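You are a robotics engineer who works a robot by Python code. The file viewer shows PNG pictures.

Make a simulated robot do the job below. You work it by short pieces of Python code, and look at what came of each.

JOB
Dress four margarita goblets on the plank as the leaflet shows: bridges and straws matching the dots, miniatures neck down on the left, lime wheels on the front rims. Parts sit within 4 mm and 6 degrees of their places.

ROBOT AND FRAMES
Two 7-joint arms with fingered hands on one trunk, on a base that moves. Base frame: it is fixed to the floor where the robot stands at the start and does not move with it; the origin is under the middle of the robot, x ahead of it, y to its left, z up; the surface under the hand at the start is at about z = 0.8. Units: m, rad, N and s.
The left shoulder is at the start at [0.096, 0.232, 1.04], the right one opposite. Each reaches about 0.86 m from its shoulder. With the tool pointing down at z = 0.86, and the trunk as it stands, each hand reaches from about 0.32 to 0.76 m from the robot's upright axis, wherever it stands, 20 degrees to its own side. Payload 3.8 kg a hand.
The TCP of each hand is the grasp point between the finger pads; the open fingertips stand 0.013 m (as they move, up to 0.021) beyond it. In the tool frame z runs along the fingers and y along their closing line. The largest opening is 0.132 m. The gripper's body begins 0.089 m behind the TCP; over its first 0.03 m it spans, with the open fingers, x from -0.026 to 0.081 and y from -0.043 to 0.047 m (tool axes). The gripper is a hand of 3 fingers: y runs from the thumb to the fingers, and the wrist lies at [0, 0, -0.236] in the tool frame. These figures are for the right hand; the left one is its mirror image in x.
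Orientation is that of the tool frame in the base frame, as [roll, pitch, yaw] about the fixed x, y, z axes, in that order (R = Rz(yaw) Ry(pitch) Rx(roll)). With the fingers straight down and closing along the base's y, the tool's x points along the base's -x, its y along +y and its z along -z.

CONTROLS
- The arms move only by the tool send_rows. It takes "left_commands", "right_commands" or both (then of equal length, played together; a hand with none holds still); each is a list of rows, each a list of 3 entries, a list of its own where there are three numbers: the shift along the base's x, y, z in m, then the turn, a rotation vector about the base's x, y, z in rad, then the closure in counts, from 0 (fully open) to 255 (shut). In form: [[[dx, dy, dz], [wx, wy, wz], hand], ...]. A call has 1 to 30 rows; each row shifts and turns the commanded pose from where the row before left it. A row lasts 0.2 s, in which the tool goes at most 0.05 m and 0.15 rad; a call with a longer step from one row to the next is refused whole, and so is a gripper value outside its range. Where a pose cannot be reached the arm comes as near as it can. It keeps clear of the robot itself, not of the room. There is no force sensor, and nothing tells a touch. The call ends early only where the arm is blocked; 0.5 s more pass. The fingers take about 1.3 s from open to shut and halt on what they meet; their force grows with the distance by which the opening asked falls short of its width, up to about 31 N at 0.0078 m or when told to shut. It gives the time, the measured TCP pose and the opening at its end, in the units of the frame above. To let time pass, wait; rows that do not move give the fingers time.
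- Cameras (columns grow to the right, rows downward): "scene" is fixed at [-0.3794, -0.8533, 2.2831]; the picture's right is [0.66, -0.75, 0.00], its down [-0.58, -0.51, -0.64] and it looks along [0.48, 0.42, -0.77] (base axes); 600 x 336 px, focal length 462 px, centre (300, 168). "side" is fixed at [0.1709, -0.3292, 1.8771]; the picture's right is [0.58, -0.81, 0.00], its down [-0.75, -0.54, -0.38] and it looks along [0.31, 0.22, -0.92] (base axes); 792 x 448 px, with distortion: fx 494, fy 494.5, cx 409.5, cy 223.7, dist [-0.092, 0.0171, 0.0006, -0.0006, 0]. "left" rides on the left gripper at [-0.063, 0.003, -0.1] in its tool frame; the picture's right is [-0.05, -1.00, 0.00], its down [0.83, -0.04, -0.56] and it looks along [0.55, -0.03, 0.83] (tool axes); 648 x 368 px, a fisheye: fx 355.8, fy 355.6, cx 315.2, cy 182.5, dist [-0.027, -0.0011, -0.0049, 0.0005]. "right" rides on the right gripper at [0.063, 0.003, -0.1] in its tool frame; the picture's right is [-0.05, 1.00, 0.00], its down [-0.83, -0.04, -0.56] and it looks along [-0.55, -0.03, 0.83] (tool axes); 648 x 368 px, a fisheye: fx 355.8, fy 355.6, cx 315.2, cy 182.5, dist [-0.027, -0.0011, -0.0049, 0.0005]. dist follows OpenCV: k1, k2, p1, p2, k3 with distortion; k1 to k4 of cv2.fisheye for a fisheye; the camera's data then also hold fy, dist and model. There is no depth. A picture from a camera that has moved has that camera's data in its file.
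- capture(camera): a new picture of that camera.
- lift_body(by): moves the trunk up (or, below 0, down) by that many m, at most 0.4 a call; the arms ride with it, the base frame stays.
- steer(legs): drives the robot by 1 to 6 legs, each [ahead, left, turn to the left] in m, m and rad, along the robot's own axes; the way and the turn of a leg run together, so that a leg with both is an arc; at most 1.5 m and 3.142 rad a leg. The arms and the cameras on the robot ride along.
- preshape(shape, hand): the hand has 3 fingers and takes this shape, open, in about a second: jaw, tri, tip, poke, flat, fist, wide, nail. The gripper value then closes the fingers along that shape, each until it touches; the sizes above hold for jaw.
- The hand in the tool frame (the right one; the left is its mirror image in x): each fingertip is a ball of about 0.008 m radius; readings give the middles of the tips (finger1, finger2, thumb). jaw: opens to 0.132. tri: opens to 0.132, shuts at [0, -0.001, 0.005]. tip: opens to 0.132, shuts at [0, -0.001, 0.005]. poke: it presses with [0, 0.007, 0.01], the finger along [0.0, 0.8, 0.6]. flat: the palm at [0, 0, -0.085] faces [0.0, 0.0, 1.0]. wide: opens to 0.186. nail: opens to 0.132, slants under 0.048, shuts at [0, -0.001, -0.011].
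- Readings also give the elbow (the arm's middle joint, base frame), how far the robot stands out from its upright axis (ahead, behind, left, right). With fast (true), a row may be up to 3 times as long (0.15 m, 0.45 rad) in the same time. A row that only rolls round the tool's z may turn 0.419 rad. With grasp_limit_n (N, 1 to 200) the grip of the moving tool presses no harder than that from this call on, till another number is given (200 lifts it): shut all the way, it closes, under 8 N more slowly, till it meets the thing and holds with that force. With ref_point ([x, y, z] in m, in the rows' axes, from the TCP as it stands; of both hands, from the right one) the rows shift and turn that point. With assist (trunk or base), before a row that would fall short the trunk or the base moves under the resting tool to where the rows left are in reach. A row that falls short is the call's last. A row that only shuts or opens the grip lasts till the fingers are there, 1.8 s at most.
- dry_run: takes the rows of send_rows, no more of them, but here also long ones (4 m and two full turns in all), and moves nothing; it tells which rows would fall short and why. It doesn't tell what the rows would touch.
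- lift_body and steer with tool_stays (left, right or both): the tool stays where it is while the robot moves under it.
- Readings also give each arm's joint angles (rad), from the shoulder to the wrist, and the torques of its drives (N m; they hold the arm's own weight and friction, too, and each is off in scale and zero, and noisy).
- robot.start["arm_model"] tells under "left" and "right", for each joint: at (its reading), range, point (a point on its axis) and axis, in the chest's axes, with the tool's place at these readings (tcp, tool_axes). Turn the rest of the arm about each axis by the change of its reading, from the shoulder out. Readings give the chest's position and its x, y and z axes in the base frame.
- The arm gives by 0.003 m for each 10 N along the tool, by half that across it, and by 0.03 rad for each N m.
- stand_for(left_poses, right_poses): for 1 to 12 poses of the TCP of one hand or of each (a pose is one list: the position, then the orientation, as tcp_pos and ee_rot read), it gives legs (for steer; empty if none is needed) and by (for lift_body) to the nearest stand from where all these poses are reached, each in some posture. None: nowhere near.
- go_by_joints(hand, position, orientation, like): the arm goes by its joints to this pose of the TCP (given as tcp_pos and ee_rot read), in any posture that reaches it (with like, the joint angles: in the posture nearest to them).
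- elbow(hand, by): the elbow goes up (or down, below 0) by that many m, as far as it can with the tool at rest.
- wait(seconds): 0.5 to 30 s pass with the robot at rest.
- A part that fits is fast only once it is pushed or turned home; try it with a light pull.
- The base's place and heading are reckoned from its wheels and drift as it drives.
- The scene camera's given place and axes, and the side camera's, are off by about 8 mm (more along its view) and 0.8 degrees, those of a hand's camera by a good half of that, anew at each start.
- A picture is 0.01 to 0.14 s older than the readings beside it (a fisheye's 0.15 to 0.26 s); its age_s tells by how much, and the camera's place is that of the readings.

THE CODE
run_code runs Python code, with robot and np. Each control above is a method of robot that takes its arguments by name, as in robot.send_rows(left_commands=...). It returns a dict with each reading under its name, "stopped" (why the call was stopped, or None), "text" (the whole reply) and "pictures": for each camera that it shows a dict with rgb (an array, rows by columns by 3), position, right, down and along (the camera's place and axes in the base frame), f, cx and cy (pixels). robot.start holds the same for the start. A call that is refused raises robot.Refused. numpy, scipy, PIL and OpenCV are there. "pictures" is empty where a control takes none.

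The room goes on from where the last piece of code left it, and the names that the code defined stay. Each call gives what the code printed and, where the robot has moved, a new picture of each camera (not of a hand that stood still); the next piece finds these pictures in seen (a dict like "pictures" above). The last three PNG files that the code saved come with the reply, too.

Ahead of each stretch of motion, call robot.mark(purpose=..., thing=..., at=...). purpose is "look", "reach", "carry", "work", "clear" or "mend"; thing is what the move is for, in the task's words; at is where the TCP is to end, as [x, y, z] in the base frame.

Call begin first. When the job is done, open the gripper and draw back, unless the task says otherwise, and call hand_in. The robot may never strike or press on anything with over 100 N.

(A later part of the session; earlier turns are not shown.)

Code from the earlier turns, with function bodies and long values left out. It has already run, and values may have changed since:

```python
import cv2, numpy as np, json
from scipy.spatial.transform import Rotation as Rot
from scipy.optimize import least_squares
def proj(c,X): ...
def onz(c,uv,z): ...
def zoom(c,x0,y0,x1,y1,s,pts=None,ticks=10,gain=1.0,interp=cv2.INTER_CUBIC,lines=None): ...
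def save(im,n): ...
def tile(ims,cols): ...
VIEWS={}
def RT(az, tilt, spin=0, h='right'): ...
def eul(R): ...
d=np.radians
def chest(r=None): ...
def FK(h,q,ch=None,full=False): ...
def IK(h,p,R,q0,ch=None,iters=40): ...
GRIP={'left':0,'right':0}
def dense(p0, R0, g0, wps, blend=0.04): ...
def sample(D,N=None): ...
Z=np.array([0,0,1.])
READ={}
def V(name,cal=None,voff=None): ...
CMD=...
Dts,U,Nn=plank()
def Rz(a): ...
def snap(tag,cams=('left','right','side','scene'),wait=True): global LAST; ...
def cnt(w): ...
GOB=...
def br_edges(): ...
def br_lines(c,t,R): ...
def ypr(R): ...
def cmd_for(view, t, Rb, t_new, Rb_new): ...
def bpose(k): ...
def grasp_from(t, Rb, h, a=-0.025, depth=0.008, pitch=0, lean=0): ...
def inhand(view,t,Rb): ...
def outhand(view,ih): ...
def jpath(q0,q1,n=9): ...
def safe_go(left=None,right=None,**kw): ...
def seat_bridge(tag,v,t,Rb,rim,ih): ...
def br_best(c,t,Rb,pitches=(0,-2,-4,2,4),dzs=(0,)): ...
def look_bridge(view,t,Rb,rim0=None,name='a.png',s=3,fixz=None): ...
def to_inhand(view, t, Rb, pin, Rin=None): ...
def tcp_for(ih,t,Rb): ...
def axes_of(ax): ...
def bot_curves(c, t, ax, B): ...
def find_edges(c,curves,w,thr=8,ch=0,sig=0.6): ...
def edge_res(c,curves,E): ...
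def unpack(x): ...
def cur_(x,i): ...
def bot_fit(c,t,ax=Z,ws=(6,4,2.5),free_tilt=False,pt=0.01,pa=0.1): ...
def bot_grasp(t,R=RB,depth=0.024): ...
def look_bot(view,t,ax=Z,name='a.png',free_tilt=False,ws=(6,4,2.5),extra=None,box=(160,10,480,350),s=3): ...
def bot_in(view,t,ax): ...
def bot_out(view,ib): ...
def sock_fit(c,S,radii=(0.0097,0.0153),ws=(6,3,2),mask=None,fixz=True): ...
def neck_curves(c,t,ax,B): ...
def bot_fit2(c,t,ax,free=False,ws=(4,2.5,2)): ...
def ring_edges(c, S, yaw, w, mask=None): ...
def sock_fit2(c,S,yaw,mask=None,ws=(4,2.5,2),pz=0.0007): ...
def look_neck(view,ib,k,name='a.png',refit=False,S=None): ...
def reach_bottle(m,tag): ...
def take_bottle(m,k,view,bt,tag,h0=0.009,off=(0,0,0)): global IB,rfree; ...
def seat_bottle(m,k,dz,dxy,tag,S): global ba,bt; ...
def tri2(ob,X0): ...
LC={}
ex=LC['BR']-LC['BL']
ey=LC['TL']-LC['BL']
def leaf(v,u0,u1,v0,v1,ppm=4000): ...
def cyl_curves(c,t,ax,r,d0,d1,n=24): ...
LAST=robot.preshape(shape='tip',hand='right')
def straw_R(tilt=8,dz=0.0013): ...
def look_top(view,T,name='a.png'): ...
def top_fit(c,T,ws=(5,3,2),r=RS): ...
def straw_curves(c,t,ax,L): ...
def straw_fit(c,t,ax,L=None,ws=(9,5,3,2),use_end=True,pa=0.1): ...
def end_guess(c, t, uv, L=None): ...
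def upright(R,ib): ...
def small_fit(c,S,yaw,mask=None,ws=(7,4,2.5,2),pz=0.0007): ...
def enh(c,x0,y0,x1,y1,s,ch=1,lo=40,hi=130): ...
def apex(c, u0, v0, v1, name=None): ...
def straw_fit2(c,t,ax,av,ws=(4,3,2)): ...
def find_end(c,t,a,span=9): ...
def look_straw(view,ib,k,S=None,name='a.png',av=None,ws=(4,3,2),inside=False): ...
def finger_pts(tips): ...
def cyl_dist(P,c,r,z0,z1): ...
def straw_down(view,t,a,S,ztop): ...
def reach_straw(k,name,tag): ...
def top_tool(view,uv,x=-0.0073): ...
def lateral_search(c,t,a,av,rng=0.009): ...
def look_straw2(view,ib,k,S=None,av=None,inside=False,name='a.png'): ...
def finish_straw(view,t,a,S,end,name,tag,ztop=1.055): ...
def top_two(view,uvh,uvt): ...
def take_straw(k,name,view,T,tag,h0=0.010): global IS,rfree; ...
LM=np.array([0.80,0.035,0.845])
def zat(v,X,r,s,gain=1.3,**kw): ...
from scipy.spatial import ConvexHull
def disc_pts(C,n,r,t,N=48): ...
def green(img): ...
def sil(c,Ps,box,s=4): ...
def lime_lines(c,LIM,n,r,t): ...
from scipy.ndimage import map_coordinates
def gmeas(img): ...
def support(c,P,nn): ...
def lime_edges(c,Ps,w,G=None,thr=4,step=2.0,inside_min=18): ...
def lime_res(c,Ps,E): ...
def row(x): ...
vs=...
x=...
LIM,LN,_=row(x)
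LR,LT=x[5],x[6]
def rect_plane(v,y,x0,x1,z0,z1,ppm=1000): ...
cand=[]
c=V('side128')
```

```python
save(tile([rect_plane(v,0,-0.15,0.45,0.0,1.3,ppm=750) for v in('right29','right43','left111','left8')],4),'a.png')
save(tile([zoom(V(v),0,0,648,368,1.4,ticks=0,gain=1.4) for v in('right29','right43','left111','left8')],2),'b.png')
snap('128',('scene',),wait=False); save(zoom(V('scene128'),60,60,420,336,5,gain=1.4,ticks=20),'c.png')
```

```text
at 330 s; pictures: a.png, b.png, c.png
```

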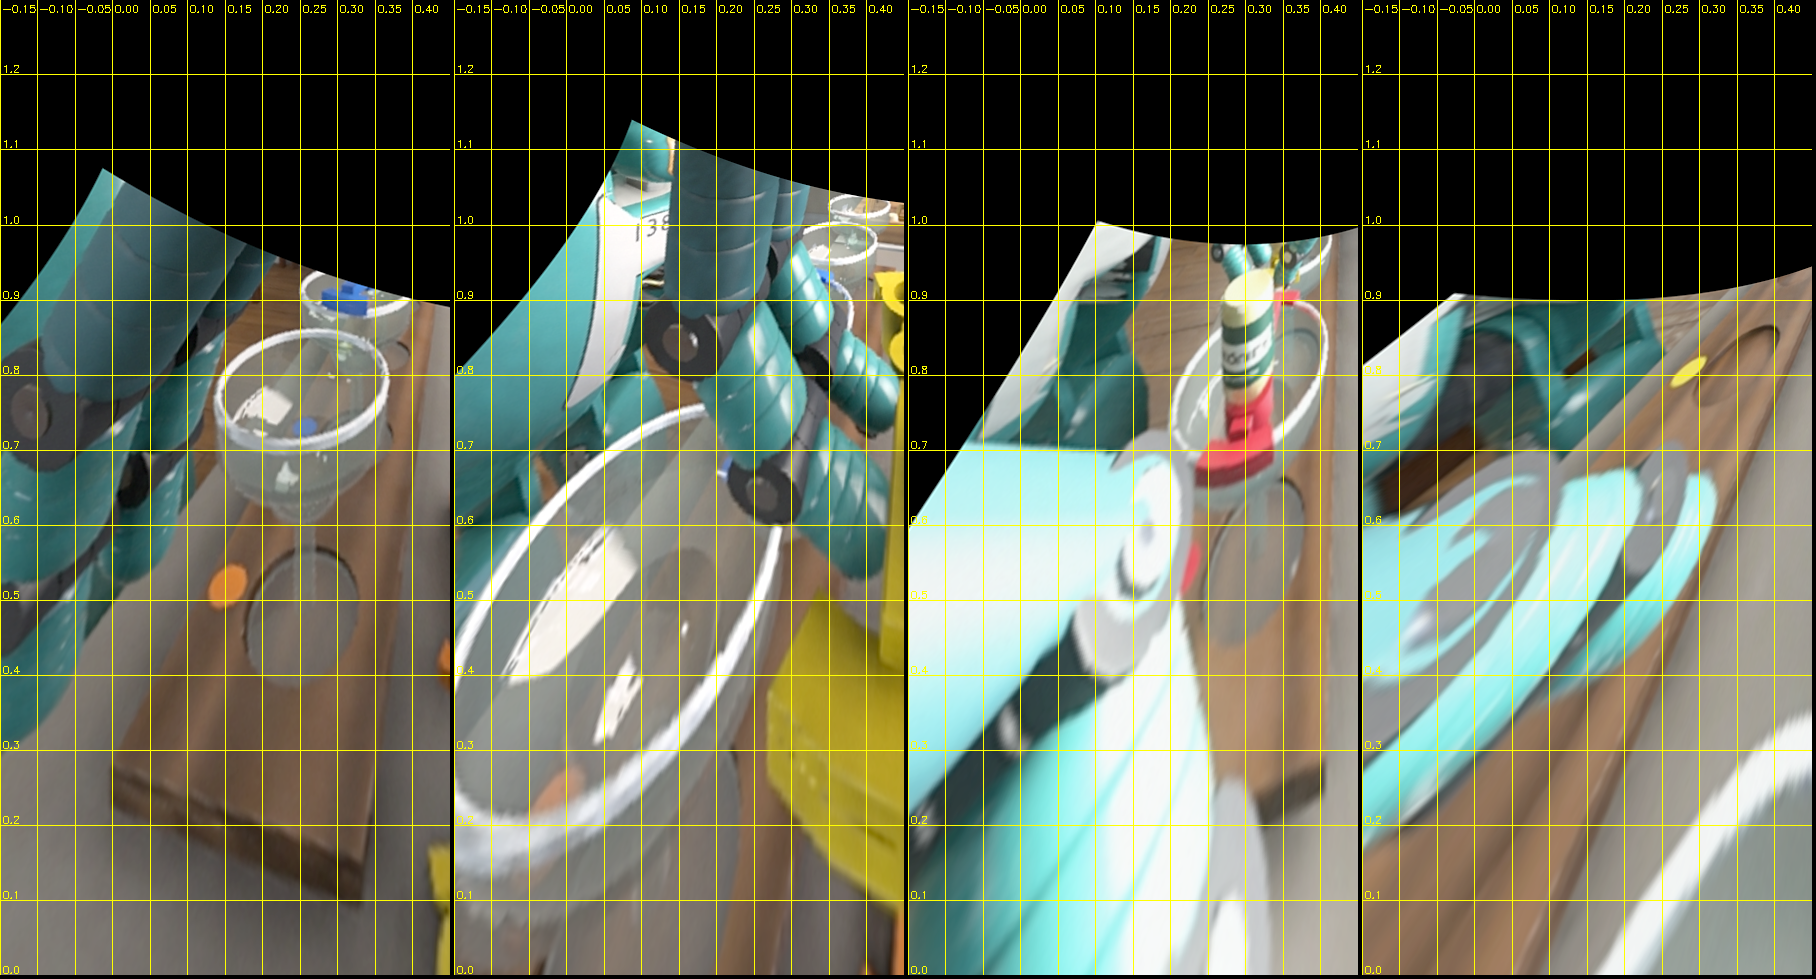

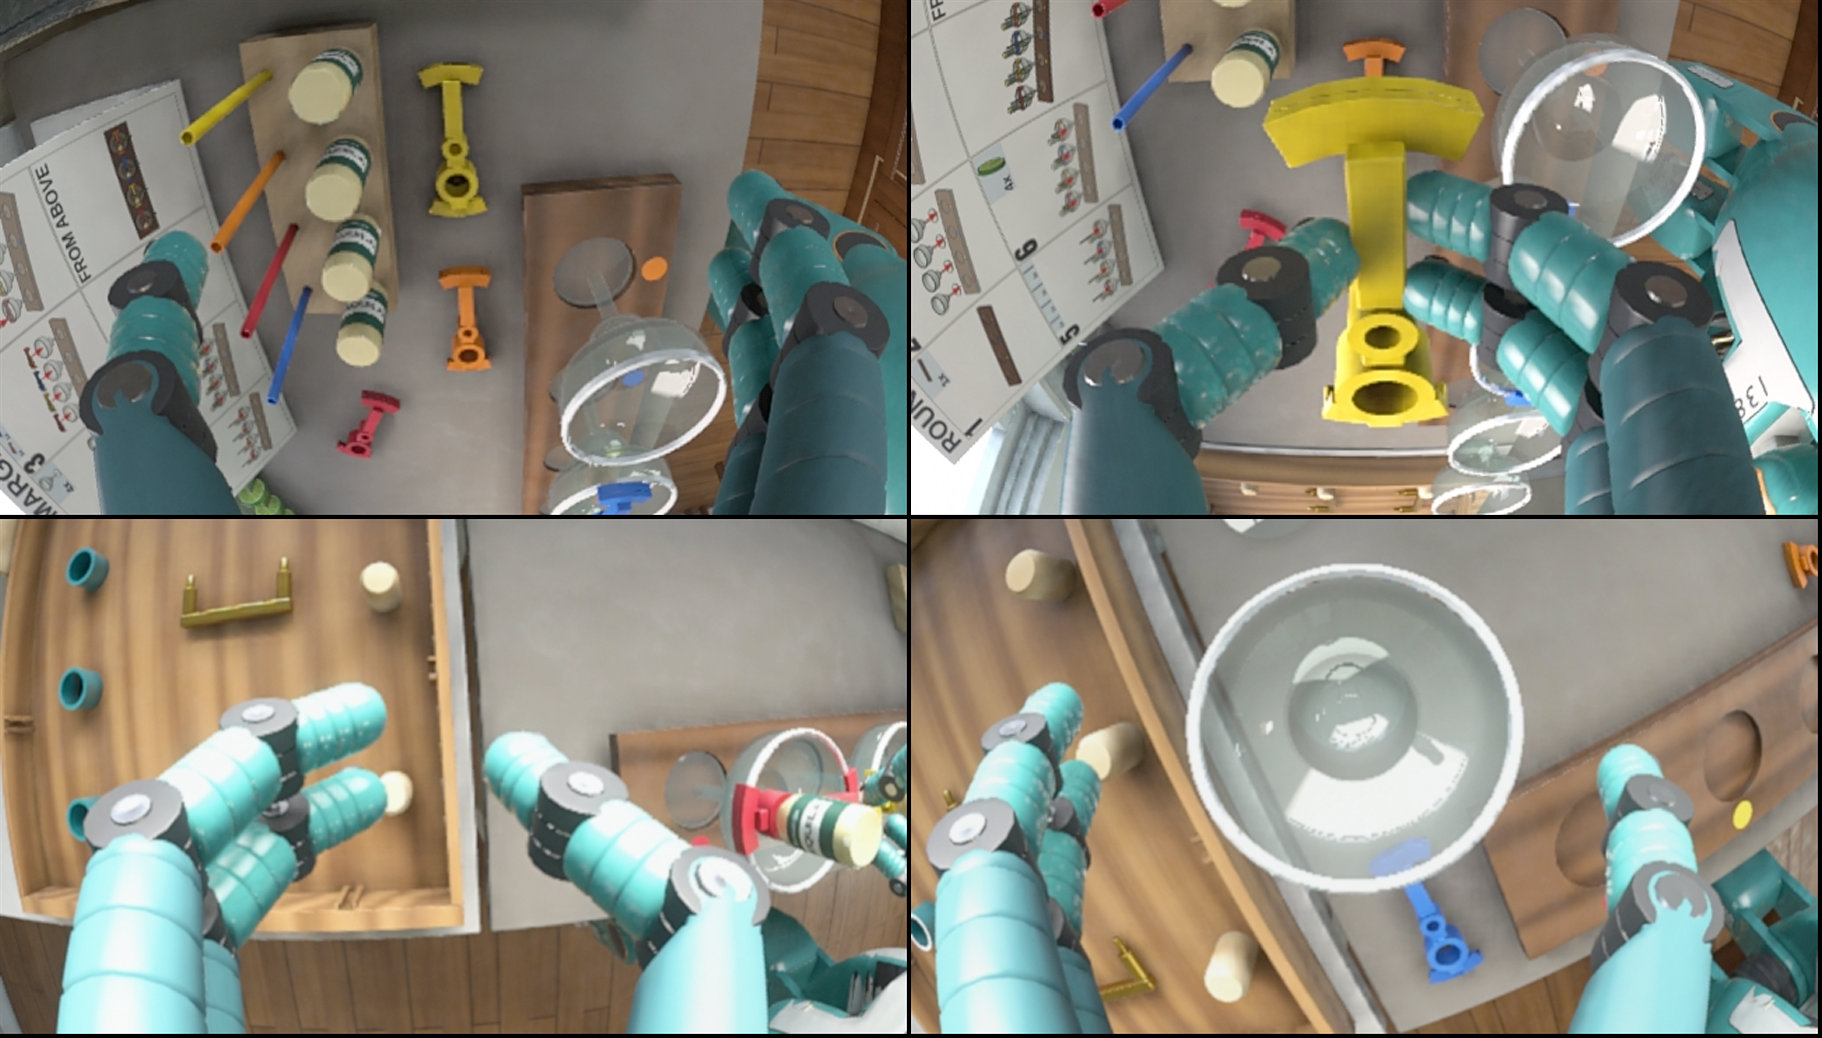

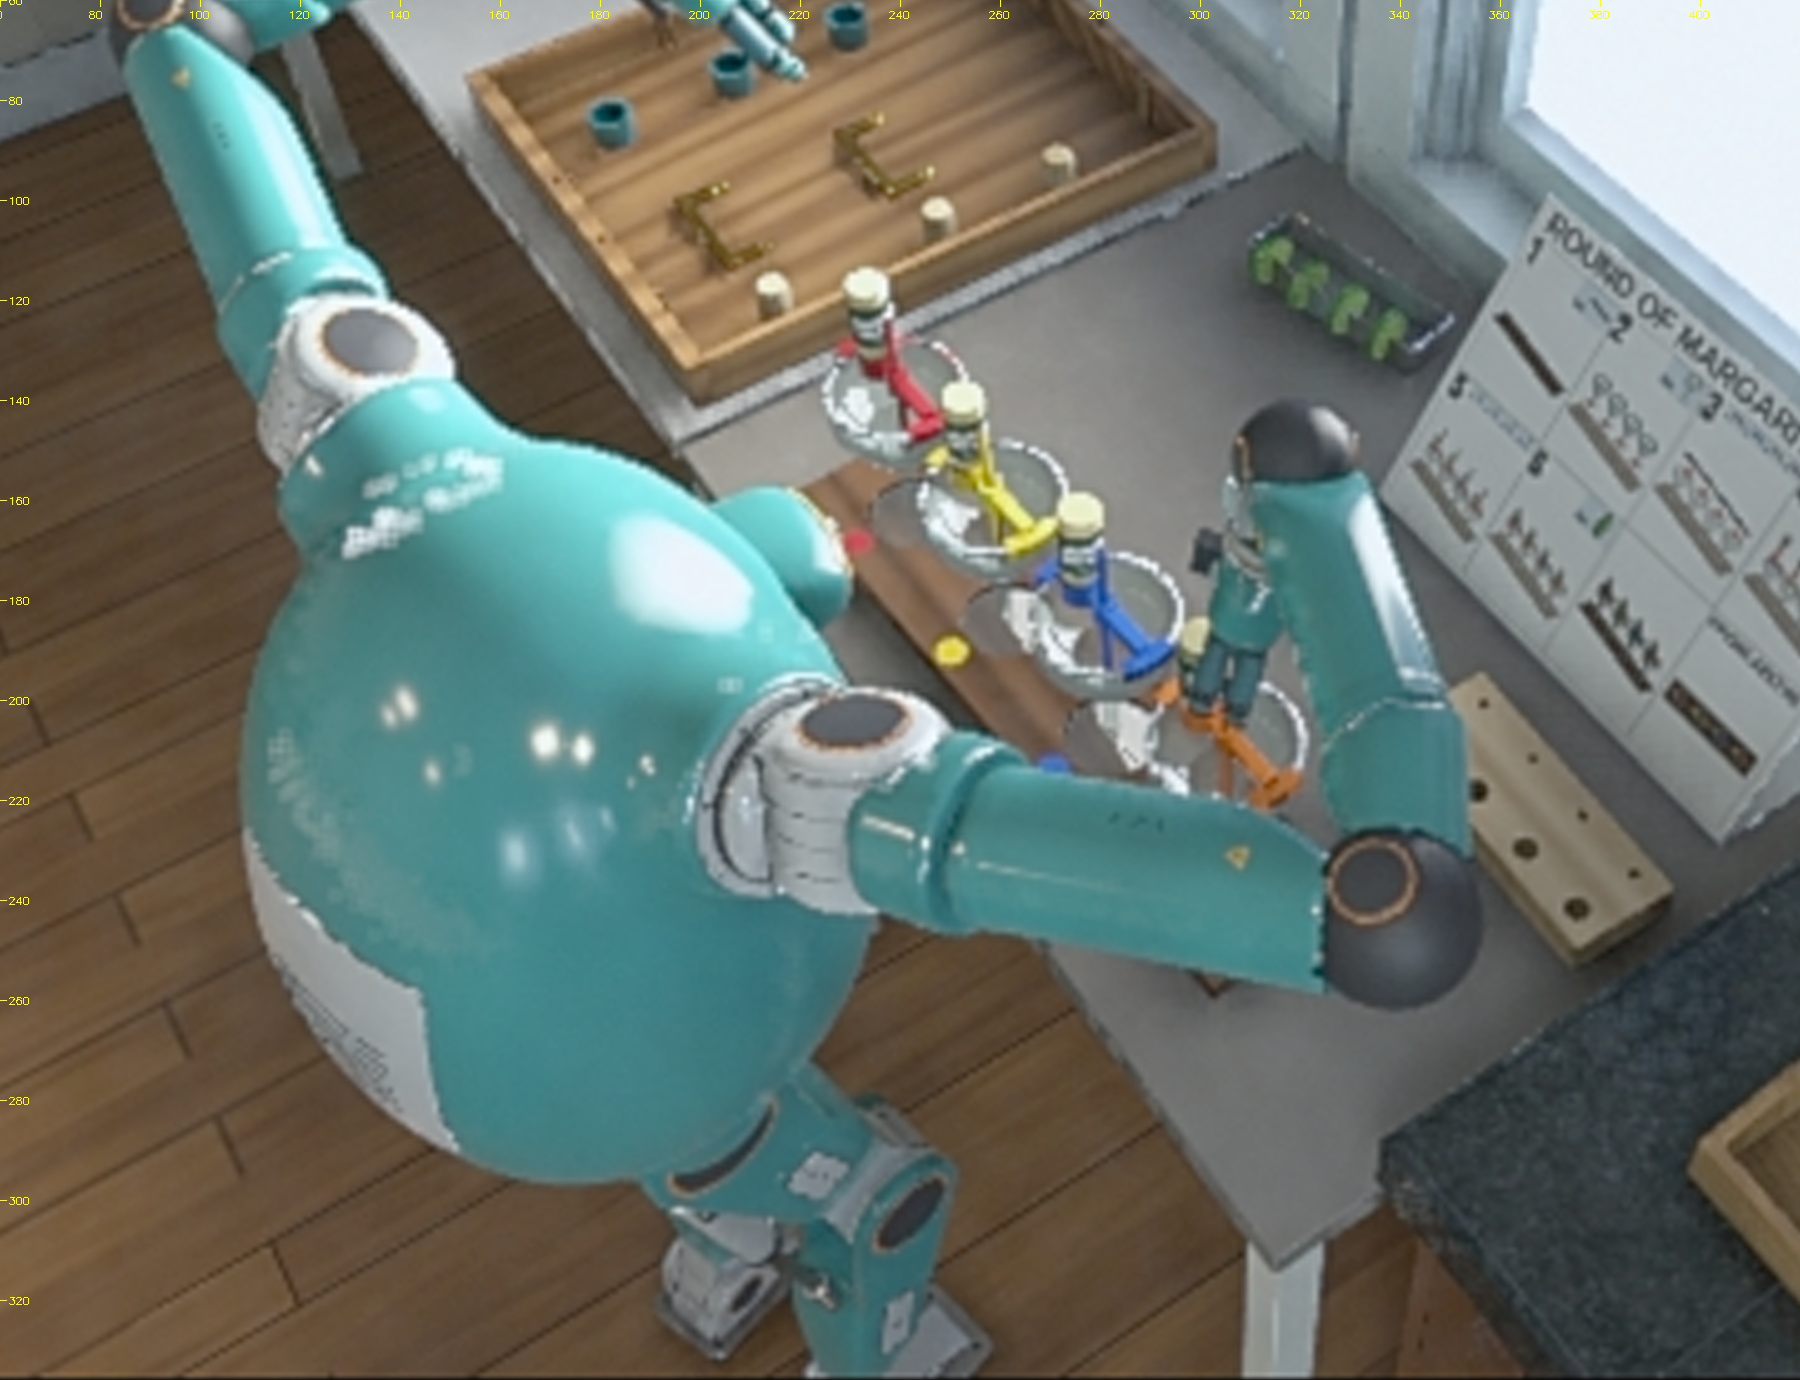

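```python
def arm_spheres(h,q,ch,op=0.02):
    T,A,pt,ax=FK(h,q,ch,True); S=[]
    for a,b,r0,r1 in((pt[1],pt[3],0.05,0.05),(pt[3],pt[5],0.05,0.046),(pt[5],T-0.10*A[:,2],0.046,0.044)):
        for u in np.linspace(0,1,14): S.append(np.r_[a+(b-a)*u,r0+(r1-r0)*u])
    return np.vstack([S,hand_spheres(h,T,A,op)])
def hand_spheres(h,T,A,op=0.02):
    y=op/2+0.008; F=finger_pts([[0.012,y,0.005],[-0.012,y,0.005],[0,-y-0.001,0.004]]); sx=1 if h=='right' else -1
    F=np.vstack([F,[[sx*0.063,yy,-0.104,0.022] for yy in(-0.01,0.015)],[[0,yy,-0.11,0.03] for yy in(-0.02,0.02)]])
    return np.c_[T+F[:,:3]@A.T,F[:,3]]
GB={k:np.array(GOB[k][:2]) for k in 'RYBO'}
LQ=np.array([LC['BL']+u*ex+v*ey for u in np.linspace(0,1,42) for v in np.linspace(0,1,30)])
def clear(S):
    P,r=S[:,:3],S[:,3]; o={}
    o['bot']=min((cyl_dist(P,g+0.0289*U[:2],0.016,0.98,1.069)-r).min() for g in GB.values())
    o['straw']=min((cyl_dist(P,g,0.004,0.98,1.053)-r).min() for g in GB.values())
    o['gob']=min((cyl_dist(P,g,0.056,0.83,0.981)-r).min() for g in GB.values())
    o['leaf']=(np.linalg.norm(P[:,None]-LQ[None],axis=2).min(1)-r).min()
    return o
def ch_at(b,ch0=None):
    cp,cR=chest(); b0=np.array(LAST['robot x, y, heading']); R=Rz(b[2]-b0[2])
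    return np.r_[b[:2],0]+R@(cp-np.r_[b0[:2],0]),R@cR
def ride(pR,b0,b1):
    R=Rz(b1[2]-b0[2]); return np.r_[b1[:2],0]+R@(pR[0]-np.r_[b0[:2],0]),R@pR[1]
def sim(h,p0R0,W,q,ch,show=(-1,),tag=''):
    S=sample(dense(*p0R0,GRIP[h],W)); mn={}; qs=[]; em=0
    for i,(p,R,g) in enumerate(S):
        q,e=IK(h,p,R,q,ch); em=max(em,e); qs.append(q)
        for k,v in clear(arm_spheres(h,q,ch)).items():
            if v<mn.get(k,(9,))[0]: mn[k]=(round(float(v),3),i)
    pt=FK(h,q,ch,True)[2]; qs=np.array(qs)
    print(tag,h,len(S),'err %.4f'%em,'q',np.round(q,2),'elb',np.round(pt[3],2),'q2max %.2f q4 %.2f..%.2f q6max %.2f'%(qs[:,1].max(),qs[:,3].min(),qs[:,3].max(),np.abs(qs[:,5]).max()),mn)
    return q,S[-1][:2]
AZT=np.arctan2(LN[1],LN[0])-np.pi/2; AZG=np.arctan2(Nn[1],Nn[0]); print(np.degrees([AZT,AZG]))
B0=np.array(LAST['robot x, y, heading'])
for t,bp,bq in((30,(0.10,0.03,0),(-0.16,-0.02,0)),(35,(0.10,0.03,0),(-0.18,-0.02,0)),(40,(0.09,0.03,0),(-0.2,-0.02,0))):
    bp=np.array(bp,float); bq=np.array(bq,float); print('tilt',t)
    for h,ls,gs in(('left',(3,2),'RY'),('right',(0,1),'OB')):
        Rp=RT(AZT,d(t),0,h); Rg=RT(AZG,d(t),0,h); q=np.array(LAST[h+'_joint angles']); P=CMD[h]; sy=1 if h=='left' else -1
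        W=[dict(p=[0.55,0.03+sy*0.16,1.13],R=Rp)]
        if h=='right': W=[dict(p=P[0]+0.07*Z)]+W
        q,P=sim(h,P,W,q,chest(),tag='pre'); P=ride(P,B0,bp)
        for l,g in zip(ls,gs):
            pg=LIM[l]-0.018*Rp[:,2]
            q,P=sim(h,P,[dict(p=pg-0.08*Rp[:,2],R=Rp),dict(p=pg)],q,ch_at(bp),tag='pick%d'%l)
            tg=np.r_[GB[g]-0.0536*Nn[:2],0.981]-0.018*Rg[:,2]
            q,P=sim(h,P,[dict(p=pg+0.05*Z),dict(p=np.r_[tg[:2]+bp[:2]-bq[:2],1.14],R=Rg)],q,ch_at(bp),tag='back'); P=ride(P,bp,bq)
            q,P=sim(h,P,[dict(p=tg)],q,ch_at(bq),tag='put'+g)
            q,P=sim(h,P,[dict(p=tg+[-0.03,0,0.14]),dict(p=[0.65-0.28,0.0+sy*0.16,1.13],R=Rp)],q,ch_at(bq),tag='up'); P=ride(P,bq,bp)
```

```text
.11 q6max 1.87 {'bot': (0.047, 0), 'straw': (0.059, 0), 'gob': (0.112, 0), 'leaf': (0.098, 2)}
putB right 5 err 0.0000 q [ 1.55  0.86 -1.21  2.23 -2.05  1.73  0.28] elb [ 0.16 -0.4   1.2 ] q2max 0.91 q4 2.14..2.23 q6max 1.85 {'bot': (0.037, 2), 'straw': (0.041, 4), 'gob': (0.006, 4), 'leaf': (0.411, 4)}
up right 7 err 0.0000 q [ 1.69  0.99 -1.02  1.86 -1.83  1.67 -0.31] elb [ 0.14 -0.42  1.26] q2max 0.99 q4 1.86..2.25 q6max 1.86 {'bot': (0.042, 0), 'straw': (0.046, 0), 'gob': (0.027, 0), 'leaf': (0.382, 6)}
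tilt 35
pre left 5 err 0.0000 q [ 1.63  1.17 -1.03  1.9  -1.85  1.46 -0.53] elb [0.27 0.45 1.26] q2max 1.62 q4 1.89..1.94 q6max 1.46 {'bot': (0.121, 2), 'straw': (0.151, 4), 'gob': (0.171, 4), 'leaf': (0.4, 4)}
pick3 left 9 err 0.0001 q [ 1.41  0.47 -1.3   1.02 -2.24  0.97 -0.6 ] elb [0.44 0.3  1.11] q2max 1.13 q4 1.02..1.88 q6max 1.44 {'bot': (0.072, 8), 'straw': (0.111, 8), 'gob': (0.102, 8), 'leaf': (0.189, 7)}
back left 9 err 0.0001 q [ 1.64  1.24 -0.99  2.05 -1.76  1.44 -0.56] elb [0.35 0.49 1.27] q2max 1.24 q4 1.07..2.05 q6max 1.44 {'bot': (0.081, 0), 'straw': (0.12, 0), 'gob': (0.117, 0), 'leaf': (0.191, 0)}
putR left 5 err 0.0000 q [ 1.38  1.2  -1.14  2.15 -2.11  1.26 -0.42] elb [0.07 0.45 1.2 ] q2max 1.24 q4 2.08..2.15 q6max 1.41 {'bot': (0.028, 2), 'straw': (0.042, 2), 'gob': (0.006, 4), 'leaf': (0.461, 4)}
up left 6 err 0.0000 q [ 1.65  1.16 -1.05  1.91 -1.85  1.47 -0.5 ] elb [0.09 0.42 1.26] q2max 1.27 q4 1.91..2.18 q6max 1.47 {'bot': (0.033, 0), 'straw': (0.046, 0), 'gob': (0.024, 0), 'leaf': (0.472, 0)}
pick2 left 9 err 0.0001 q [ 1.45  0.35 -1.32  0.92 -2.24  0.98 -0.57] elb [0.44 0.26 1.11] q2max 1.11 q4 0.92..1.89 q6max 1.45 {'bot': (0.046, 8), 'straw': (0.085, 8), 'gob': (0.088, 8), 'leaf': (0.144, 7)}
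back left 10 err 0.0000 q [ 1.78  0.85 -1.04  2.   -1.86  1.62 -0.25] elb [0.42 0.38 1.27] q2max 0.85 q4 0.97..2.00 q6max 1.62 {'bot': (0.056, 0), 'straw': (0.094, 0), 'gob': (0.102, 0), 'leaf': (0.146, 0)}
putY left 5 err 0.0000 q [ 1.54  0.8  -1.23  2.1  -2.19  1.48 -0.13] elb [0.15 0.34 1.19] q2max 0.85 q4 2.03..2.10 q6max 1.60 {'bot': (0.028, 2), 'straw': (0.042, 2), 'gob': (0.006, 4), 'leaf': (0.424, 4)}
up left 8 err 0.0000 q [ 1.62  1.14 -1.01  1.9  -1.86  1.49 -0.51] elb [0.09 0.42 1.25] q2max 1.14 q4 1.90..2.13 q6max 1.63 {'bot': (0.033, 0), 'straw': (0.047, 0), 'gob': (0.026, 0), 'leaf': (0.438, 0)}
pre right 13 err 0.0000 q [ 1.73  0.98 -1.1   1.84 -1.91  1.59 -0.29] elb [ 0.3  -0.39  1.26] q2max 1.69 q4 1.84..2.25 q6max 1.77 {'bot': (0.007, 0), 'straw': (0.013, 0), 'gob': (0.076, 0), 'leaf': (0.236, 12)}
pick0 right 8 err 0.0001 q [ 1.44  0.43 -1.35  1.02 -2.27  1.04 -0.42] elb [ 0.44 -0.23  1.12] q2max 0.95 q4 1.02..1.82 q6max 1.55 {'bot': (0.024, 7), 'straw': (0.053, 7), 'gob': (0.102, 7), 'leaf': (0.055, 6)}
back right 11 err 0.0001 q [ 1.67  1.42 -0.97  2.35 -1.71  1.66 -0.07] elb [ 0.3  -0.47  1.29] q2max 1.42 q4 1.07..2.35 q6max 1.66 {'bot': (0.032, 0), 'straw': (0.059, 0), 'gob': (0.112, 0), 'leaf': (0.04, 2)}
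putO right 5 err 0.0000 q [ 1.37  1.35 -1.17  2.46 -2.16  1.52  0.1 ] elb [ 0.04 -0.52  1.22] q2max 1.42 q4 2.38..2.46 q6max 1.64 {'bot': (0.038, 2), 'straw': (0.042, 2), 'gob': (0.006, 4), 'leaf': (0.408, 4)}
up right 8 err 0.0000 q [ 1.72  1.   -1.1   1.86 -1.91  1.58 -0.3 ] elb [ 0.12 -0.42  1.26] q2max 1.45 q4 1.86..2.49 q6max 1.67 {'bot': (0.043, 0), 'straw': (0.047, 0), 'gob': (0.027, 0), 'leaf': (0.383, 7)}
pick1 right 9 err 0.0001 q [ 1.48  0.28 -1.35  0.85 -2.26  1.03 -0.43] elb [ 0.44 -0.18  1.12] q2max 0.96 q4 0.85..1.84 q6max 1.56 {'bot': (0.034, 8), 'straw': (0.051, 8), 'gob': (0.096, 8), 'leaf': (0.095, 4)}
back right 10 err 0.0001 q [ 1.79  0.9  -1.03  2.12 -1.82  1.86  0.15] elb [ 0.41 -0.34  1.28] q2max 0.90 q4 0.91..2.12 q6max 1.86 {'bot': (0.04, 0), 'straw': (0.061, 0), 'gob': (0.11, 0), 'leaf': (0.098, 2)}
putB right 5 err 0.0000 q [ 1.55  0.85 -1.25  2.22 -2.16  1.73  0.28] elb [ 0.14 -0.4   1.2 ] q2max 0.90 q4 2.14..2.22 q6max 1.84 {'bot': (0.038, 2), 'straw': (0.042, 2), 'gob': (0.006, 4), 'leaf': (0.413, 4)}
up right 7 err 0.0000 q [ 1.69  0.99 -1.04  1.86 -1.93  1.61 -0.31] elb [ 0.12 -0.42  1.25] q2max 0.99 q4 1.86..2.24 q6max 1.86 {'bot': (0.043, 0), 'straw': (0.047, 0), 'gob': (0.026, 0), 'leaf': (0.383, 6)}
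tilt 40
pre left 5 err 0.0001 q [ 1.6   1.2  -1.03  1.98 -1.94  1.42 -0.47] elb [0.26 0.46 1.25] q2max 1.63 q4 1.90..1.99 q6max 1.42 {'bot': (0.114, 4), 'straw': (0.143, 4), 'gob': (0.17, 2), 'leaf': (0.4, 4)}
pick3 left 9 err 0.0001 q [ 1.38  0.48 -1.3   1.05 -2.37  0.92 -0.52] elb [0.43 0.31 1.1 ] q2max 1.16 q4 1.05..1.96 q6max 1.40 {'bot': (0.063, 8), 'straw': (0.102, 8), 'gob': (0.088, 8), 'leaf': (0.188, 7)}
back left 9 err 0.0000 q [ 1.61  1.25 -1.01  2.06 -1.86  1.37 -0.55] elb [0.34 0.49 1.26] q2max 1.25 q4 1.10..2.06 q6max 1.37 {'bot': (0.071, 0), 'straw': (0.11, 0), 'gob': (0.103, 0), 'leaf': (0.191, 0)}
putR left 5 err 0.0000 q [ 1.35  1.2  -1.15  2.14 -2.23  1.2  -0.4 ] elb [0.05 0.45 1.19] q2max 1.25 q4 2.08..2.14 q6max 1.34 {'bot': (0.03, 4), 'straw': (0.044, 4), 'gob': (0.006, 4), 'leaf': (0.461, 4)}
up left 6 err 0.0000 q [ 1.63  1.16 -1.06  1.91 -1.95  1.4  -0.49] elb [0.07 0.42 1.25] q2max 1.28 q4 1.91..2.19 q6max 1.40 {'bot': (0.034, 0), 'straw': (0.048, 0), 'gob': (0.024, 0), 'leaf': (0.473, 0)}
pick2 left 9 err 0.0001 q [ 1.43  0.36 -1.33  0.95 -2.36  0.93 -0.48] elb [0.43 0.27 1.1 ] q2max 1.11 q4 0.95..1.89 q6max 1.39 {'bot': (0.037, 8), 'straw': (0.075, 8), 'gob': (0.075, 8), 'leaf': (0.143, 7)}
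back left 9 err 0.0001 q [ 1.75  0.86 -1.05  2.02 -1.97  1.58 -0.25] elb [0.41 0.39 1.26] q2max 0.86 q4 1.01..2.02 q6max 1.58 {'bot': (0.047, 0), 'straw': (0.085, 0), 'gob': (0.09, 0), 'leaf': (0.145, 0)}
putY left 5 err 0.0000 q [ 1.51  0.8  -1.24  2.09 -2.31  1.45 -0.12] elb [0.13 0.34 1.18] q2max 0.85 q4 2.04..2.10 q6max 1.56 {'bot': (0.03, 4), 'straw': (0.044, 4), 'gob': (0.006, 4), 'leaf': (0.425, 4)}
up left 8 err 0.0000 q [ 1.6   1.14 -1.02  1.91 -1.96  1.43 -0.5 ] elb [0.07 0.42 1.25] q2max 1.14 q4 1.91..2.14 q6max 1.59 {'bot': (0.035, 0), 'straw': (0.048, 0), 'gob': (0.025, 0), 'leaf': (0.439, 0)}
pre right 13 err 0.0000 q [ 1.72  1.   -1.12  1.92 -2.    1.56 -0.23] elb [ 0.3  -0.4   1.26] q2max 1.69 q4 1.92..2.24 q6max 1.76 {'bot': (0.007, 0), 'straw': (0.013, 0), 'gob': (0.076, 0), 'leaf': (0.237, 12)}
pick0 right 9 err 0.0000 q [ 1.43  0.43 -1.37  1.04 -2.39  1.   -0.33] elb [ 0.43 -0.23  1.11] q2max 0.97 q4 1.04..1.90 q6max 1.54 {'bot': (0.018, 8), 'straw': (0.047, 8), 'gob': (0.095, 8), 'leaf': (0.055, 7)}
back right 11 err 0.0000 q [ 1.67  1.41 -1.01  2.36 -1.83  1.64 -0.05] elb [ 0.3  -0.46  1.28] q2max 1.41 q4 1.09..2.36 q6max 1.64 {'bot': (0.026, 0), 'straw': (0.053, 0), 'gob': (0.106, 0), 'leaf': (0.041, 2)}
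putO right 5 err 0.0000 q [ 1.37  1.33 -1.22  2.45 -2.29  1.52  0.13] elb [ 0.02 -0.52  1.21] q2max 1.41 q4 2.38..2.45 q6max 1.61 {'bot': (0.039, 2), 'straw': (0.044, 4), 'gob': (0.006, 4), 'leaf': (0.41, 4)}
up right 8 err 0.0000 q [ 1.72  1.   -1.13  1.86 -2.01  1.52 -0.28] elb [ 0.1  -0.42  1.26] q2max 1.43 q4 1.86..2.49 q6max 1.65 {'bot': (0.044, 0), 'straw': (0.049, 0), 'gob': (0.026, 0), 'leaf': (0.384, 7)}
pick1 right 9 err 0.0001 q [ 1.47  0.29 -1.38  0.88 -2.37  0.99 -0.34] elb [ 0.43 -0.19  1.11] q2max 0.96 q4 0.88..1.84 q6max 1.50 {'bot': (0.027, 8), 'straw': (0.045, 8), 'gob': (0.089, 8), 'leaf': (0.096, 4)}
back right 10 err 0.0001 q [ 1.78  0.9  -1.07  2.12 -1.94  1.85  0.14] elb [ 0.41 -0.34  1.27] q2max 0.90 q4 0.94..2.12 q6max 1.85 {'bot': (0.033, 0), 'straw': (0.057, 0), 'gob': (0.102, 0), 'leaf': (0.098, 1)}
putB right 5 err 0.0000 q [ 1.54  0.83 -1.29  2.2  -2.27  1.73  0.28] elb [ 0.13 -0.39  1.19] q2max 0.89 q4 2.14..2.20 q6max 1.83 {'bot': (0.039, 2), 'straw': (0.044, 4), 'gob': (0.006, 4), 'leaf': (0.414, 4)}
up right 7 err 0.0000 q [ 1.68  0.99 -1.08  1.86 -2.03  1.56 -0.3 ] elb [ 0.1  -0.42  1.25] q2max 0.99 q4 1.86..2.24 q6max 1.86 {'bot': (0.044, 0), 'straw': (0.049, 0), 'gob': (0.026, 0), 'leaf': (0.384, 6)}
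at 330 s; pictures: none, as the robot has not moved
```

```python
import io,contextlib
def study(t,bp,bqs):
    bp=np.array(bp,float); print('tilt',t,bp,bqs)
    for h,ls,gs in(('left',(3,2),'RY'),('right',(0,1),'OB')):
        Rp=RT(AZT,d(t),0,h); Rg=RT(AZG,d(t),0,h); q=np.array(LAST[h+'_joint angles']); P=CMD[h]; sy=1 if h=='left' else -1
        W=[dict(p=[0.55,0.03+sy*0.16,1.13],R=Rp)]
        if h=='right': W=[dict(p=P[0]+0.07*Z)]+W
        with contextlib.redirect_stdout(io.StringIO()): q,P=sim(h,P,W,q,chest(),tag='pre')
        P=ride(P,B0,bp)
        for l,g,bq in zip(ls,gs,bqs):
            pg=LIM[l]-0.018*Rp[:,2]; bq=np.array(bq,float)
            q,P=sim(h,P,[dict(p=pg-0.08*Rp[:,2],R=Rp),dict(p=pg)],q,ch_at(bp),tag='pick%d'%l)
            tg=np.r_[GB[g]-0.0536*Nn[:2],0.981]-0.018*Rg[:,2]
            with contextlib.redirect_stdout(io.StringIO()): q,P=sim(h,P,[dict(p=pg+0.05*Z),dict(p=np.r_[tg[:2]+bp[:2]-bq[:2],1.14],R=Rg)],q,ch_at(bp),tag='back')
            P=ride(P,bp,bq)
            q,P=sim(h,P,[dict(p=tg)],q,ch_at(bq),tag='put'+g)
            with contextlib.redirect_stdout(io.StringIO()): q,P=sim(h,P,[dict(p=tg+[-0.03,0,0.14]),dict(p=[0.65-0.28,0.0+sy*0.16,1.13],R=Rp)],q,ch_at(bq),tag='up')
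            P=ride(P,bq,bp)
study(22,(0.10,0.02,0),[(-0.15,0.02,0),(-0.13,0.02,0)])
study(25,(0.10,0.02,0),[(-0.17,0.02,0),(-0.14,0.02,0)])
study(28,(0.10,0.02,0),[(-0.18,0.02,0),(-0.15,0.02,0)])
for t in(22,25,28):
    Rl,Rr=RT(AZT,d(t),0,'left'),RT(AZT,d(t),0,'right')
    r=robot.stand_for(left_poses=[list(LIM[i]-0.018*Rl[:,2])+list(eul(Rl)) for i in(2,3)],right_poses=[list(LIM[i]-0.018*Rr[:,2])+list(eul(Rr)) for i in(0,1)]); print(t,r['text'])
```

```text
tilt 22 [0.1  0.02 0.  ] [(-0.15, 0.02, 0), (-0.13, 0.02, 0)]
pick3 left 9 err 0.0001 q [ 1.5   0.32 -1.25  0.6  -1.91  1.08 -1.  ] elb [0.45 0.24 1.13] q2max 1.04 q4 0.60..1.64 q6max 1.57 {'bot': (0.039, 8), 'straw': (0.08, 8), 'gob': (0.106, 8), 'leaf': (0.192, 7)}
putR left 5 err 0.0000 q [ 1.49  1.04 -1.14  2.04 -1.86  1.44 -0.44] elb [0.14 0.45 1.21] q2max 1.07 q4 1.94..2.04 q6max 1.61 {'bot': (0.024, 2), 'straw': (0.039, 4), 'gob': (0.006, 4), 'leaf': (0.459, 4)}
pick2 left 9 err 0.0001 q [ 1.55  0.15 -1.24  0.38 -1.89  1.06 -1.04] elb [0.44 0.18 1.13] q2max 0.97 q4 0.38..1.74 q6max 1.61 {'bot': (0.017, 8), 'straw': (0.047, 8), 'gob': (0.096, 8), 'leaf': (0.147, 7)}
putY left 5 err 0.0000 q [ 1.64  0.66 -1.22  1.99 -1.9   1.56 -0.11] elb [0.22 0.33 1.21] q2max 0.70 q4 1.89..1.99 q6max 1.70 {'bot': (0.024, 2), 'straw': (0.039, 4), 'gob': (0.006, 4), 'leaf': (0.42, 4)}
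pick0 right 8 err 0.0001 q [ 1.53  0.23 -1.26  0.55 -1.96  1.11 -0.83] elb [ 0.44 -0.17  1.13] q2max 0.87 q4 0.55..1.58 q6max 1.64 {'bot': (0.042, 7), 'straw': (0.056, 7), 'gob': (0.107, 7), 'leaf': (0.059, 6)}
putO right 5 err 0.0000 q [ 1.32  1.52 -1.06  2.39 -1.82  1.42 -0.14] elb [ 0.02 -0.51  1.24] q2max 1.56 q4 2.27..2.39 q6max 1.64 {'bot': (0.035, 4), 'straw': (0.039, 4), 'gob': (0.006, 4), 'leaf': (0.404, 4)}
pick1 right 10 err 0.0103 q [ 1.58  0.09 -1.33  0.38 -1.88  1.08 -0.84] elb [ 0.43 -0.13  1.13] q2max 1.03 q4 0.38..1.76 q6max 1.65 {'bot': (0.032, 9), 'straw': (0.047, 9), 'gob': (0.106, 9), 'leaf': (0.079, 4)}
putB right 5 err 0.2470 q [ 1.88  0.01 -1.6   0.03 -1.43  1.81 -0.97] elb [ 0.19 -0.08  1.21] q2max 0.14 q4 0.03..0.03 q6max 2.01 {'bot': (0.055, 4), 'straw': (0.068, 4), 'gob': (0.041, 4), 'leaf': (0.269, 4)}
tilt 25 [0.1  0.02 0.  ] [(-0.17, 0.02, 0), (-0.14, 0.02, 0)]
pick3 left 9 err 0.0001 q [ 1.47  0.38 -1.26  0.74 -1.98  1.05 -0.89] elb [0.45 0.26 1.12] q2max 1.06 q4 0.74..1.70 q6max 1.54 {'bot': (0.051, 8), 'straw': (0.093, 8), 'gob': (0.107, 8), 'leaf': (0.191, 7)}
putR left 5 err 0.0000 q [ 1.48  1.04 -1.15  2.01 -1.92  1.4  -0.46] elb [0.12 0.45 1.2 ] q2max 1.06 q4 1.91..2.01 q6max 1.57 {'bot': (0.025, 2), 'straw': (0.039, 2), 'gob': (0.006, 4), 'leaf': (0.46, 4)}
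pick2 left 9 err 0.0001 q [ 1.52  0.25 -1.27  0.6  -1.98  1.05 -0.89] elb [0.44 0.22 1.12] q2max 0.97 q4 0.60..1.71 q6max 1.57 {'bot': (0.024, 8), 'straw': (0.062, 8), 'gob': (0.095, 8), 'leaf': (0.146, 7)}
putY left 5 err 0.0000 q [ 1.63  0.67 -1.22  2.01 -1.97  1.55 -0.1 ] elb [0.2  0.33 1.2 ] q2max 0.70 q4 1.91..2.01 q6max 1.68 {'bot': (0.025, 2), 'straw': (0.039, 2), 'gob': (0.006, 4), 'leaf': (0.421, 4)}
pick0 right 8 err 0.0001 q [ 1.5   0.29 -1.28  0.7  -2.03  1.1  -0.71] elb [ 0.45 -0.19  1.12] q2max 0.89 q4 0.70..1.64 q6max 1.62 {'bot': (0.035, 7), 'straw': (0.062, 7), 'gob': (0.107, 7), 'leaf': (0.058, 6)}
putO right 5 err 0.0000 q [ 1.33  1.5  -1.09  2.36 -1.89  1.41 -0.14] elb [ 0.01 -0.5   1.23] q2max 1.54 q4 2.25..2.36 q6max 1.61 {'bot': (0.036, 2), 'straw': (0.039, 2), 'gob': (0.006, 4), 'leaf': (0.405, 4)}
pick1 right 10 err 0.0001 q [ 1.57  0.06 -1.25  0.33 -1.99  1.05 -0.84] elb [ 0.43 -0.12  1.13] q2max 1.02 q4 0.33..1.74 q6max 1.61 {'bot': (0.027, 9), 'straw': (0.043, 9), 'gob': (0.103, 9), 'leaf': (0.077, 4)}
putB right 5 err 0.0000 q [ 1.5   1.01 -1.15  2.3  -1.94  1.69  0.21] elb [ 0.16 -0.4   1.2 ] q2max 1.06 q4 2.19..2.30 q6max 1.82 {'bot': (0.036, 2), 'straw': (0.039, 2), 'gob': (0.006, 4), 'leaf': (0.41, 4)}
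tilt 28 [0.1  0.02 0.  ] [(-0.18, 0.02, 0), (-0.15, 0.02, 0)]
pick3 left 9 err 0.0001 q [ 1.45  0.43 -1.27  0.85 -2.05  1.02 -0.8 ] elb [0.44 0.28 1.12] q2max 1.09 q4 0.85..1.76 q6max 1.51 {'bot': (0.06, 8), 'straw': (0.103, 8), 'gob': (0.107, 8), 'leaf': (0.191, 7)}
putR left 5 err 0.0000 q [ 1.47  1.04 -1.15  2.02 -1.98  1.37 -0.44] elb [0.11 0.45 1.2 ] q2max 1.07 q4 1.93..2.02 q6max 1.53 {'bot': (0.026, 2), 'straw': (0.04, 2), 'gob': (0.006, 4), 'leaf': (0.46, 4)}
pick2 left 9 err 0.0001 q [ 1.49  0.3  -1.29  0.74 -2.05  1.03 -0.78] elb [0.44 0.23 1.12] q2max 0.97 q4 0.74..1.73 q6max 1.54 {'bot': (0.032, 8), 'straw': (0.073, 8), 'gob': (0.094, 8), 'leaf': (0.145, 7)}
putY left 5 err 0.0000 q [ 1.62  0.67 -1.23  2.02 -2.03  1.54 -0.09] elb [0.19 0.33 1.2 ] q2max 0.71 q4 1.93..2.02 q6max 1.67 {'bot': (0.026, 2), 'straw': (0.04, 2), 'gob': (0.006, 4), 'leaf': (0.422, 4)}
pick0 right 8 err 0.0001 q [ 1.48  0.34 -1.3   0.81 -2.1   1.08 -0.61] elb [ 0.45 -0.21  1.12] q2max 0.91 q4 0.81..1.70 q6max 1.60 {'bot': (0.031, 7), 'straw': (0.062, 7), 'gob': (0.107, 7), 'leaf': (0.057, 6)}
putO right 5 err 0.0000 q [ 1.33  1.49 -1.11  2.37 -1.97  1.4  -0.11] elb [ 0.   -0.5   1.23] q2max 1.53 q4 2.26..2.37 q6max 1.59 {'bot': (0.037, 4), 'straw': (0.04, 2), 'gob': (0.006, 4), 'leaf': (0.406, 4)}
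pick1 right 9 err 0.0001 q [ 1.53  0.16 -1.29  0.56 -2.08  1.05 -0.67] elb [ 0.44 -0.15  1.12] q2max 1.02 q4 0.56..1.75 q6max 1.58 {'bot': (0.034, 8), 'straw': (0.045, 8), 'gob': (0.099, 8), 'leaf': (0.078, 3)}
putB right 5 err 0.0000 q [ 1.5   1.   -1.17  2.3  -2.    1.69  0.22] elb [ 0.15 -0.4   1.2 ] q2max 1.05 q4 2.20..2.30 q6max 1.81 {'bot': (0.037, 4), 'straw': (0.04, 2), 'gob': (0.006, 4), 'leaf': (0.41, 4)}
22 legs: None
by: None
25 legs: [[0.075, 0.075, 0.0]]
by: -0.2
28 legs: [[0.075, 0.075, 0.0]]
by: -0.2
at 330 s; pictures: scene, side
```

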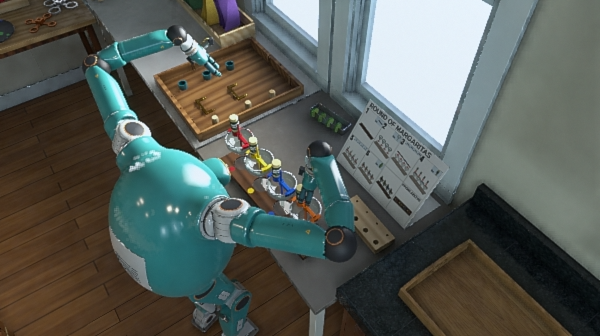

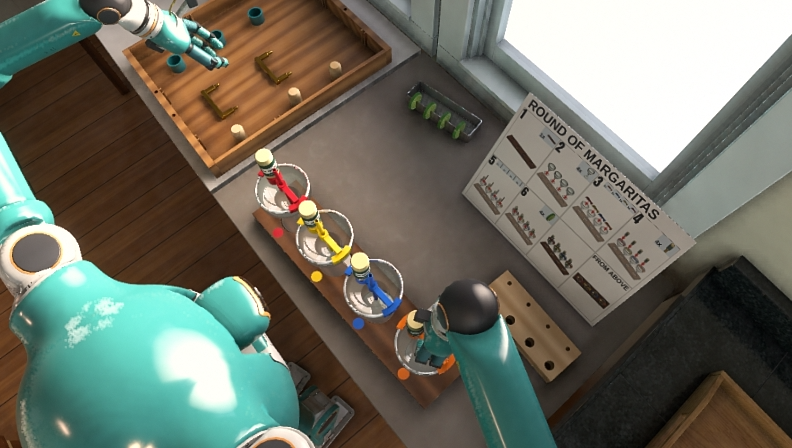

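```python
TL=d(32); RP={h:RT(AZT,TL,0,h) for h in('left','right')}; RG={h:RT(AZG,TL,0,h) for h in('left','right')}
BP=np.array([0.105,0.02,0.0]); GD=0.018
p=CMD['right'][0]; up=p+0.06*Z-0.003*U
Wr=[dict(p=up,v=0.02,b=0.012),dict(p=up+0.08*Nn+0.025*Z,R=Rot.from_rotvec(0.25*Rot.from_matrix(RP['right']@CMD['right'][1].T).as_rotvec()).as_matrix()@CMD['right'][1],v=0.045,b=0.04),dict(p=[0.575,-0.075,1.09],R=RP['right'],g=cnt(0.018),v=0.047)]
Wl=[dict(p=[0.575,0.17,1.09],R=RP['left'],g=cnt(0.018),v=0.047)]
qr,Pr=sim('right',CMD['right'],Wr,np.array(LAST['right_joint angles']),chest()); ql,Pl=sim('left',CMD['left'],Wl,np.array(LAST['left_joint angles']),chest())
for f in(0,0.25,0.5,0.75,1):
    ch=ch_at(B0+(BP-B0)*f); print(f,{k:round(v,3) for k,v in clear(arm_spheres('right',qr,ch)).items()},{k:round(v,3) for k,v in clear(arm_spheres('left',ql,ch)).items()})
robot.mark(purpose='reach',thing='lime wheel',at=list(LIM[0]-GD*RP['right'][:,2]))
safe_go(left=Wl,right=Wr); snap('129')
for h in('left','right'): print(h,clear(arm_spheres(h,np.array(LAST[h+'_joint angles']),chest())))
```

```text
right 14 err 0.0000 q [ 1.73  0.78 -1.16  1.66 -1.95  1.55 -0.28] elb [ 0.33 -0.34  1.25] q2max 1.70 q4 1.66..2.26 q6max 1.77 {'bot': (0.008, 0), 'straw': (0.007, 0), 'gob': (0.063, 0), 'leaf': (0.207, 13)}
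 left 6 err 0.0000 q [ 1.61  1.06 -1.09  1.78 -1.89  1.43 -0.54] elb [0.29 0.42 1.24] q2max 1.62 q4 1.78..1.90 q6max 1.43 {'bot': (0.108, 4), 'straw': (0.136, 5), 'gob': (0.154, 3), 'leaf': (0.356, 5)}
0 {'bot': np.float64(0.131), 'straw': np.float64(0.141), 'gob': np.float64(0.184), 'leaf': np.float64(0.207)} {'bot': np.float64(0.109), 'straw': np.float64(0.136), 'gob': np.float64(0.155), 'leaf': np.float64(0.356)}
0.25 {'bot': np.float64(0.123), 'straw': np.float64(0.135), 'gob': np.float64(0.195), 'leaf': np.float64(0.187)} {'bot': np.float64(0.129), 'straw': np.float64(0.157), 'gob': np.float64(0.177), 'leaf': np.float64(0.347)}
0.5 {'bot': np.float64(0.116), 'straw': np.float64(0.129), 'gob': np.float64(0.191), 'leaf': np.float64(0.167)} {'bot': np.float64(0.152), 'straw': np.float64(0.179), 'gob': np.float64(0.192), 'leaf': np.float64(0.34)}
0.75 {'bot': np.float64(0.109), 'straw': np.float64(0.124), 'gob': np.float64(0.186), 'leaf': np.float64(0.15)} {'bot': np.float64(0.174), 'straw': np.float64(0.202), 'gob': np.float64(0.208), 'leaf': np.float64(0.334)}
1 {'bot': np.float64(0.103), 'straw': np.float64(0.119), 'gob': np.float64(0.183), 'leaf': np.float64(0.134)} {'bot': np.float64(0.197), 'straw': np.float64(0.225), 'gob': np.float64(0.227), 'leaf': np.float64(0.329)}
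left rows 14 err mm [-0.2  1.7 -1.2] deg [-0.38 -0.18  0.06]
right rows 14 err mm [-0.8  2.8  0.8] deg [-0.18 -0.02  0.22]
t 333.1 stopped None chest [-0.0114, 0.001, 1.1784] base [-0.0019, 0.0017, -0.0]
left [0.5748, 0.1717, 1.0888] [-3.134, 0.562, 3.087] open 0.0188 tips [[-0.0114, 0.0178, 0.0061], [0.0126, 0.0171, 0.0056], [-0.0006, -0.0182, 0.0037]] 
   q [1.6, 1.068, -1.059, 1.796, -1.892, 1.447, -0.543] tq [14.31, 4.99, 5.79, 0.29, -0.38, -0.26, -0.09] elb [0.2865, 0.4248, 1.2331]
right [0.5742, -0.0722, 1.0908] [3.138, -0.559, -0.054] open 0.0179 tips [[0.0116, 0.0172, 0.0048], [-0.012, 0.0168, 0.0054], [-0.0001, -0.0179, 0.0037]] 
   q [1.768, 0.794, -1.196, 1.665, -1.93, 1.536, -0.271] tq [16.06, 5.1, 6.48, -0.43, -0.59, -0.15, 0.05] elb [0.3316, -0.3382, 1.2508]
left {'bot': np.float64(0.10856034914739214), 'straw': np.float64(0.13604606461387625), 'gob': np.float64(0.1547801436519005), 'leaf': np.float64(0.35757314802227147)}
right {'bot': np.float64(0.13377870227132088), 'straw': np.float64(0.1445531360676956), 'gob': np.float64(0.18321588599728872), 'leaf': np.float64(0.20727619745265705)}
at 334 s; pictures: scene, right, left, side
```

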